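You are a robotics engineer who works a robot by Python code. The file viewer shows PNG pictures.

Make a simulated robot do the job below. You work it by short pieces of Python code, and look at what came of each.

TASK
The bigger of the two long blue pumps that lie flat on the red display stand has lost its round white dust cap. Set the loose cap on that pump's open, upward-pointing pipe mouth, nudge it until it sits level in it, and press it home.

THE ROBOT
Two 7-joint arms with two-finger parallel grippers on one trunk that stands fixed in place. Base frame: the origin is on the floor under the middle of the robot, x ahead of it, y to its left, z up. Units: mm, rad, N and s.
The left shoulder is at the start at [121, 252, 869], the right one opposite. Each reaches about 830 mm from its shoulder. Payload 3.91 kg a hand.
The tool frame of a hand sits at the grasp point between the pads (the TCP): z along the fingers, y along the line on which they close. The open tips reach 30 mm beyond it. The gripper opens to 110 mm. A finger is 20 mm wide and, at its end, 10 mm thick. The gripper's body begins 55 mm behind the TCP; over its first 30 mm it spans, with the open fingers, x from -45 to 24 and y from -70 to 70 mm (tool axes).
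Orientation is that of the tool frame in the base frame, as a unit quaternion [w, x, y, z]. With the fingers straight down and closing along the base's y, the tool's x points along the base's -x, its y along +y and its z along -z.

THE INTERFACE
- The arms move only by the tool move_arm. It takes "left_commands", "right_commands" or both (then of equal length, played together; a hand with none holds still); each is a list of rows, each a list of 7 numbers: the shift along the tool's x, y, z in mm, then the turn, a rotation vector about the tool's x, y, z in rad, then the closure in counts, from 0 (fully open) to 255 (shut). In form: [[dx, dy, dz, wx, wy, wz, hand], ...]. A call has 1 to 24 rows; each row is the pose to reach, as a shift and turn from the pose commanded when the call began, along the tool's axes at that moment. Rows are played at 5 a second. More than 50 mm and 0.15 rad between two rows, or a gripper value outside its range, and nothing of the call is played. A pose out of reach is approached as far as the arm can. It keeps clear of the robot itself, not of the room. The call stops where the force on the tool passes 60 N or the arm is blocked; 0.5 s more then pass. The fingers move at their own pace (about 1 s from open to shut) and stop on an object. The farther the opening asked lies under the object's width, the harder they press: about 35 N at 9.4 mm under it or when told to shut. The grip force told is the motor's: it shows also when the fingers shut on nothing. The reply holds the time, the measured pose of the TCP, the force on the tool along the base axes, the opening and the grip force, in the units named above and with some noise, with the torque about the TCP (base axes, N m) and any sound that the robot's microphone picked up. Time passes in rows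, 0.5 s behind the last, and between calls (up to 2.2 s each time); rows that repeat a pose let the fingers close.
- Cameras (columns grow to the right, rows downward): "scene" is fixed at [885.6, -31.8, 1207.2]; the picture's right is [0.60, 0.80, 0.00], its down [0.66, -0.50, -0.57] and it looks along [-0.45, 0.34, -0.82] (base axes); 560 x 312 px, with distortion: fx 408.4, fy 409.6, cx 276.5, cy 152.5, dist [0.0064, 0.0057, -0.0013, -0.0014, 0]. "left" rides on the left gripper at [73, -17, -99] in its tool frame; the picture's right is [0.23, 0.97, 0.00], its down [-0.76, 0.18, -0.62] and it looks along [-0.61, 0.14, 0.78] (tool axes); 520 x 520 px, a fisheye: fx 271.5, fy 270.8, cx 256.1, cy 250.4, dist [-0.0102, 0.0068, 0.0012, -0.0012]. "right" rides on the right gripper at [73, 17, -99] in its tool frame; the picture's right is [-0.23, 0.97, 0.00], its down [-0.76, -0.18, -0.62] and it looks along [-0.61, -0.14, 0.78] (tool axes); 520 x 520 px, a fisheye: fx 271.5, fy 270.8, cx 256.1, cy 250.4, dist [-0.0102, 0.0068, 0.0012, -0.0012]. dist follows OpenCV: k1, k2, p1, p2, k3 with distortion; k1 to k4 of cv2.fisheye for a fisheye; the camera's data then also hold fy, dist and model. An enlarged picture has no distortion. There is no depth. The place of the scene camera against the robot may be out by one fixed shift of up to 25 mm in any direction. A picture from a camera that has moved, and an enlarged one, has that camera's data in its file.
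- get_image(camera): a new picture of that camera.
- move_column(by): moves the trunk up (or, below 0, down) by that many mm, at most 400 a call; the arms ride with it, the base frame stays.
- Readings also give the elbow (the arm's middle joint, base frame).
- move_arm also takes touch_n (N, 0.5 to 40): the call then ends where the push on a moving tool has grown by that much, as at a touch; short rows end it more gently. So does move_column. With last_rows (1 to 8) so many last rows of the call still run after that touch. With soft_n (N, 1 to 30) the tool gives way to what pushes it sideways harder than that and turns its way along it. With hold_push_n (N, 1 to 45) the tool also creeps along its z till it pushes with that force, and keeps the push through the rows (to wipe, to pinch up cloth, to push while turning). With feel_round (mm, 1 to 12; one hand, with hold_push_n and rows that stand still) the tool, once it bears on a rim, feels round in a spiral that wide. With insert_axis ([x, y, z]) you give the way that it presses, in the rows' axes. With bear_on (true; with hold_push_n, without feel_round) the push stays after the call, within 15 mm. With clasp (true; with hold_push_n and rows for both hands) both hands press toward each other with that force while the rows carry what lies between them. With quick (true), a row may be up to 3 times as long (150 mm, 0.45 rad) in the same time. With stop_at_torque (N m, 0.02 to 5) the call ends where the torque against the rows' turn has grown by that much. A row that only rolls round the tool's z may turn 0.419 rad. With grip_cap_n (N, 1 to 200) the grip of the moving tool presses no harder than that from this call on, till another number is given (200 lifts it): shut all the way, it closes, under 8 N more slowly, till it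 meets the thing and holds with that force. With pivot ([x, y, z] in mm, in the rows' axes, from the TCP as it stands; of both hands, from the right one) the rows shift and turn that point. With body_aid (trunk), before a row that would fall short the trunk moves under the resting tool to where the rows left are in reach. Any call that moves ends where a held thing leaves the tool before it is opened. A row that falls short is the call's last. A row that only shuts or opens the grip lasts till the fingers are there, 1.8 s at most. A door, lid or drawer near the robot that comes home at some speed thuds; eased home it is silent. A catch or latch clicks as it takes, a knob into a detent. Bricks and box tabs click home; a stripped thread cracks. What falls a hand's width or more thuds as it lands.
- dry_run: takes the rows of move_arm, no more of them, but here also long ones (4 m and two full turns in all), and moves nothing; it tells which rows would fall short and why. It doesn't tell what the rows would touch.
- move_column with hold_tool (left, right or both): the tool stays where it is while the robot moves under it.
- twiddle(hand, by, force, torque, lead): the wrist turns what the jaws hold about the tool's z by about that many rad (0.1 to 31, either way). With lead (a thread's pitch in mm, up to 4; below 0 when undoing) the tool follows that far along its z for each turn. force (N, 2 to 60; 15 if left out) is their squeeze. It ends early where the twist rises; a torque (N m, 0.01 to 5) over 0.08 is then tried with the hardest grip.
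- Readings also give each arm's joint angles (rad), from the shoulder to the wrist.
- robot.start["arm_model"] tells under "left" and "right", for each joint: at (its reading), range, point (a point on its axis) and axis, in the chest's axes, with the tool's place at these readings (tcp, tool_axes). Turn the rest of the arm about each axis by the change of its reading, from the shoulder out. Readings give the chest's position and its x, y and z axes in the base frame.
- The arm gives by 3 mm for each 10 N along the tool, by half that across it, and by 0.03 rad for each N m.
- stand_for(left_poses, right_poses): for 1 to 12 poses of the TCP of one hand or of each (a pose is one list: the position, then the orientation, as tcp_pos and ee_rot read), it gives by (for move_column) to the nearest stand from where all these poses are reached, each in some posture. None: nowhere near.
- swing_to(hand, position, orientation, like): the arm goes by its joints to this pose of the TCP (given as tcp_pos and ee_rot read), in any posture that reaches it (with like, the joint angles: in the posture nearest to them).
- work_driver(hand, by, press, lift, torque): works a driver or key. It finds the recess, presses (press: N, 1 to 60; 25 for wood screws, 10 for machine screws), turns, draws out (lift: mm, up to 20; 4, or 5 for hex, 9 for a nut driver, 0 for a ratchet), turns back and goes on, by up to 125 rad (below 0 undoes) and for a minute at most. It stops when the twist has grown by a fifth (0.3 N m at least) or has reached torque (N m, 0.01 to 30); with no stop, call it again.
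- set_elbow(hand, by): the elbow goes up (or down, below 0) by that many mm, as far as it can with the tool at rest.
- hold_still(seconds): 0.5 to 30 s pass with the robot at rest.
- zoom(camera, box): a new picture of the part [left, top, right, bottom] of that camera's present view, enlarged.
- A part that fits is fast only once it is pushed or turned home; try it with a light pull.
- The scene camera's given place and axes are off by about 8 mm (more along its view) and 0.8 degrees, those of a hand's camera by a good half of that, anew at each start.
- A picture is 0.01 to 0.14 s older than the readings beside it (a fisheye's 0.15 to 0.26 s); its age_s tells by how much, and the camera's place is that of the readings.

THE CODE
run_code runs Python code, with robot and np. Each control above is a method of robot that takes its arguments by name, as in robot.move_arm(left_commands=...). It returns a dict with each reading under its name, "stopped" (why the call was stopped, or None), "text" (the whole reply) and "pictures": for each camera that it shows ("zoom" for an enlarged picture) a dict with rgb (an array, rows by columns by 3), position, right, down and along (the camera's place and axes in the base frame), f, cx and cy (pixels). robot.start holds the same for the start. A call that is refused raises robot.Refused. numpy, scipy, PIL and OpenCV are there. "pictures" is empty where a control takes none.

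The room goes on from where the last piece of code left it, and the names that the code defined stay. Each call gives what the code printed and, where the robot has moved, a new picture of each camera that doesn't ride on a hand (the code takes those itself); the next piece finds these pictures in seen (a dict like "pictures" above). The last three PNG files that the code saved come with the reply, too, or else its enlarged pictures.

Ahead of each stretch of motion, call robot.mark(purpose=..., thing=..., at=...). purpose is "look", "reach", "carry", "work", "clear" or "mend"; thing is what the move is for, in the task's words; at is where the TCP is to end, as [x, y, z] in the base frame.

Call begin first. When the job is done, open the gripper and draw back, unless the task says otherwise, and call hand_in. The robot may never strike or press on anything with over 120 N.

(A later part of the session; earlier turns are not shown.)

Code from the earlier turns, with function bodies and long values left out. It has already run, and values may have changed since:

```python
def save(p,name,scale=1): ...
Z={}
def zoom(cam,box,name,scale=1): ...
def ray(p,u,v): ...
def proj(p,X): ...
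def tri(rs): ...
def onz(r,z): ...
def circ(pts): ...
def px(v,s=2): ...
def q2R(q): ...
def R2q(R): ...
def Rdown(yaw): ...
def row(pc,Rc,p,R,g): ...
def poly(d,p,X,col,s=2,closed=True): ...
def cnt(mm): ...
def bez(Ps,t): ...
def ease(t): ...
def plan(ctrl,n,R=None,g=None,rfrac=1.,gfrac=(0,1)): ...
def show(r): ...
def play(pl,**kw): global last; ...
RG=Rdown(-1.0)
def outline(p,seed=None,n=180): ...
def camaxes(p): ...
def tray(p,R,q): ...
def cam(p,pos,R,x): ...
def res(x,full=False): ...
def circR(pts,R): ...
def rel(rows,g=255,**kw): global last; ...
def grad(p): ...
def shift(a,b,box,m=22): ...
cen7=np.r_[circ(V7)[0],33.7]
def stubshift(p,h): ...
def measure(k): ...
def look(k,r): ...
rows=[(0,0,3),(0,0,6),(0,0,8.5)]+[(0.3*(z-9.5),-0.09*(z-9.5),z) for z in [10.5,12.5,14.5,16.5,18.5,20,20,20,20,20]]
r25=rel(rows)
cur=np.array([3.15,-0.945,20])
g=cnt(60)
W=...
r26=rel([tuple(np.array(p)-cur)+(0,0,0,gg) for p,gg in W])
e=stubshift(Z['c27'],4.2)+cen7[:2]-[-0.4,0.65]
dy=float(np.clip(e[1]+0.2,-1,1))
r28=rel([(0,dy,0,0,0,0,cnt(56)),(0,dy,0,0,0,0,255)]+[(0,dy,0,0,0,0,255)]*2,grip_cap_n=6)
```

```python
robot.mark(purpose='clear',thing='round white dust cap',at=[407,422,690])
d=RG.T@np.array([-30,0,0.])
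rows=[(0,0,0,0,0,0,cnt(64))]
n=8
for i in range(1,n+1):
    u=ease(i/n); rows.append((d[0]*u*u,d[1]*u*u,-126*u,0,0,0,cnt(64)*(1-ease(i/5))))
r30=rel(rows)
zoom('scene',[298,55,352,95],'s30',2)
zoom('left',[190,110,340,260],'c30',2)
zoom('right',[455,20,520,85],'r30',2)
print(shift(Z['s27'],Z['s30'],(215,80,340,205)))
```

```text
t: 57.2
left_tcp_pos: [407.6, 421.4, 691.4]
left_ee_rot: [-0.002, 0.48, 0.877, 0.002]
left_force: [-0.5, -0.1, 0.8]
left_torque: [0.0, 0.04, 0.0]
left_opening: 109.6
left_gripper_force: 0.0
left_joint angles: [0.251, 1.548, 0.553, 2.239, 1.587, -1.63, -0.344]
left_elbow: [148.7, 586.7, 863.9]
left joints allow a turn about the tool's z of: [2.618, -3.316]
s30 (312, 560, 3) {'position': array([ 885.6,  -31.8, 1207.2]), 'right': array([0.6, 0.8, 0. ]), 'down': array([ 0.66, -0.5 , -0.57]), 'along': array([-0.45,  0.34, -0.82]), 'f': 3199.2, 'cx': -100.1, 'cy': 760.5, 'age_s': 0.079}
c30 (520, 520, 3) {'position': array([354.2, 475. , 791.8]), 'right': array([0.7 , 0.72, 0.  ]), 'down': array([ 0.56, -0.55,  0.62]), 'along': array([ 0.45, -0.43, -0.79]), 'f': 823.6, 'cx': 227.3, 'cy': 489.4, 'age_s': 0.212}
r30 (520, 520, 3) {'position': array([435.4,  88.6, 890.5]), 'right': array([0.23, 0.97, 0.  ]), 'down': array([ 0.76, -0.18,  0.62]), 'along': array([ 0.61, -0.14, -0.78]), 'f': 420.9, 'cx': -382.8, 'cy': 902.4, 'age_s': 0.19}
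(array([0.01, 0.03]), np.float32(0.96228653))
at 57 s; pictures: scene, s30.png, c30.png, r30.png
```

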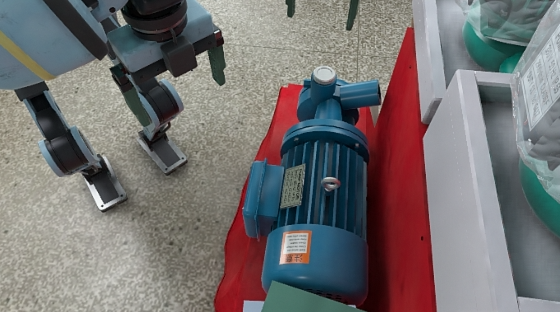

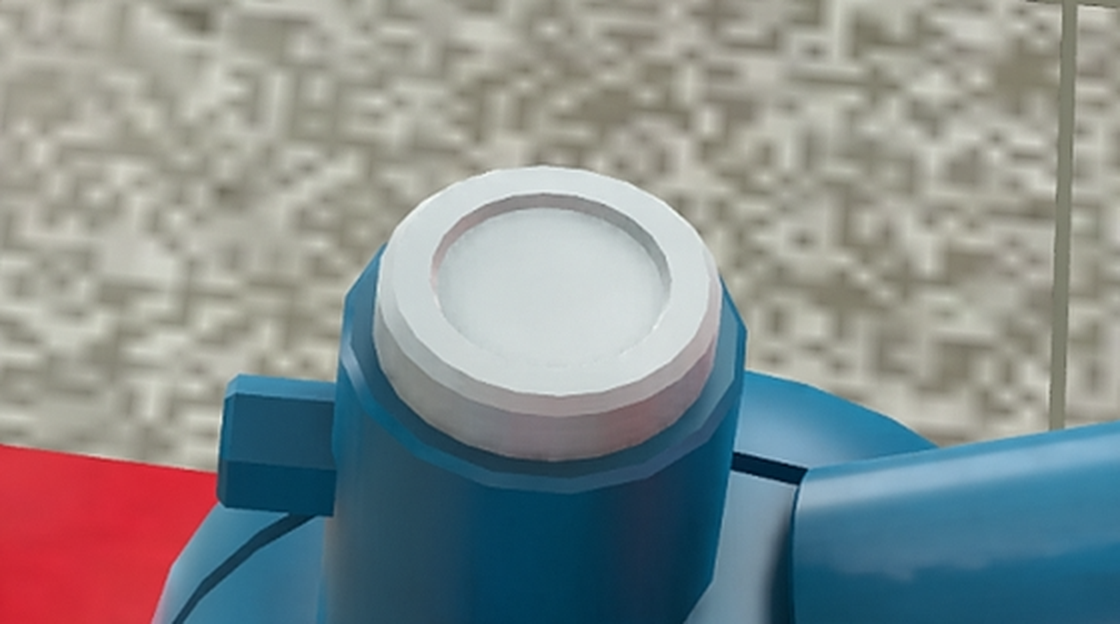

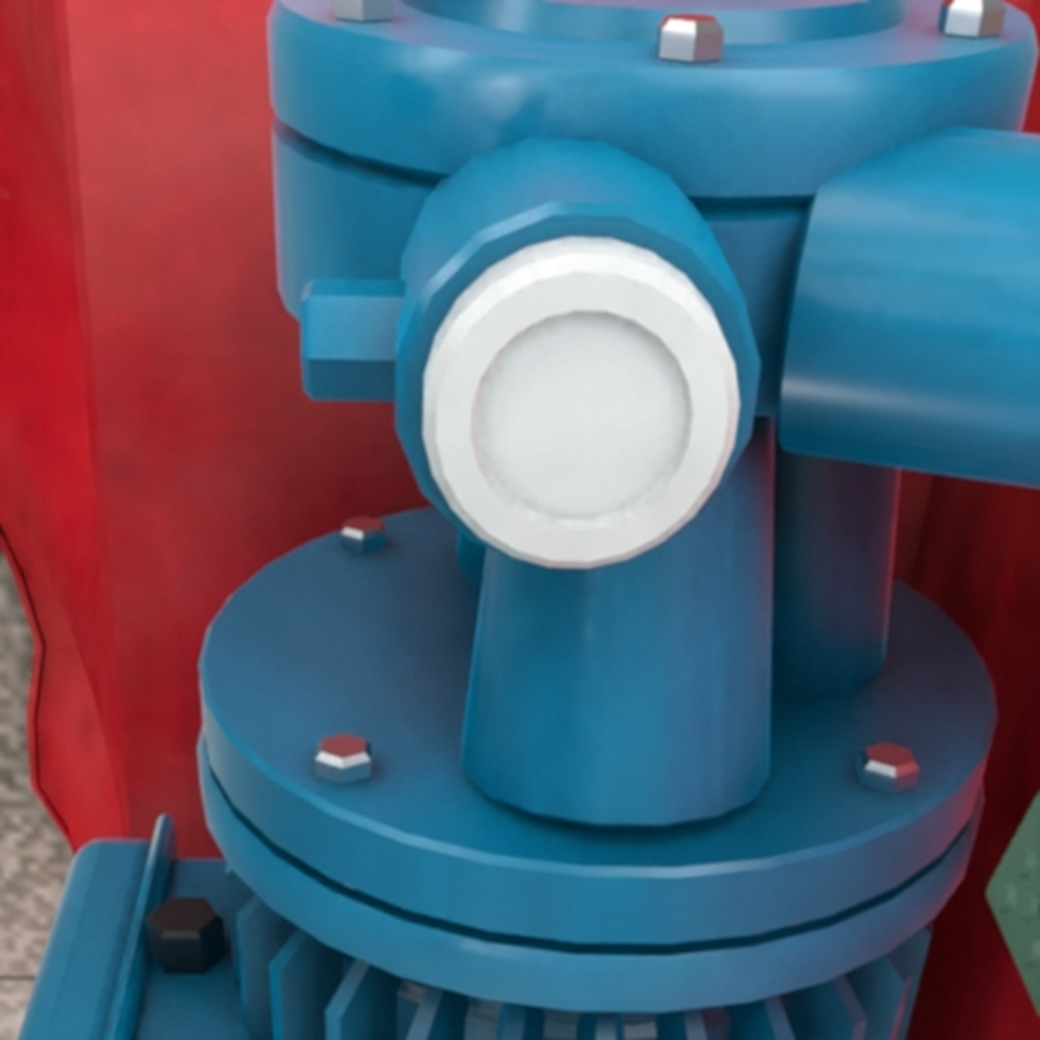

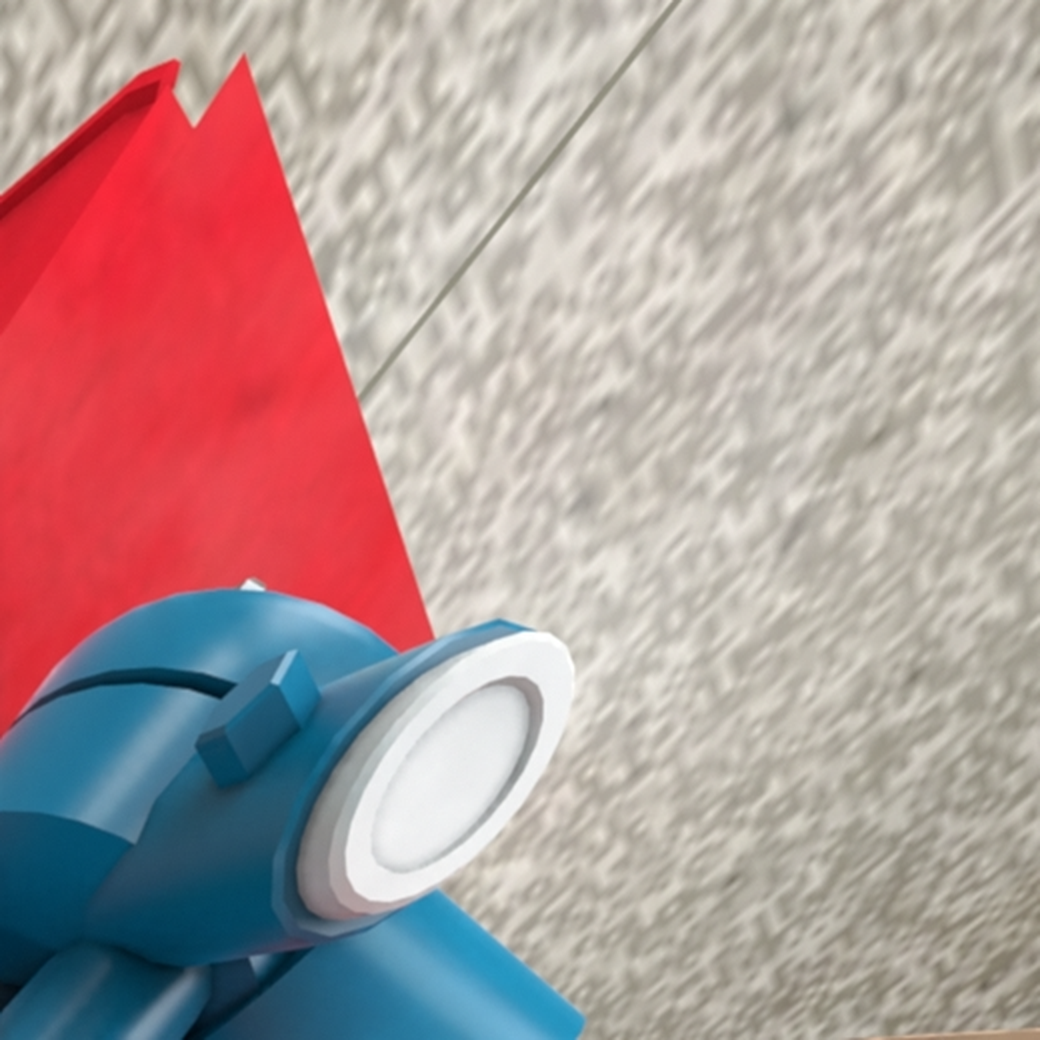

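Request:
hand_in()

```text
Handed in.
```

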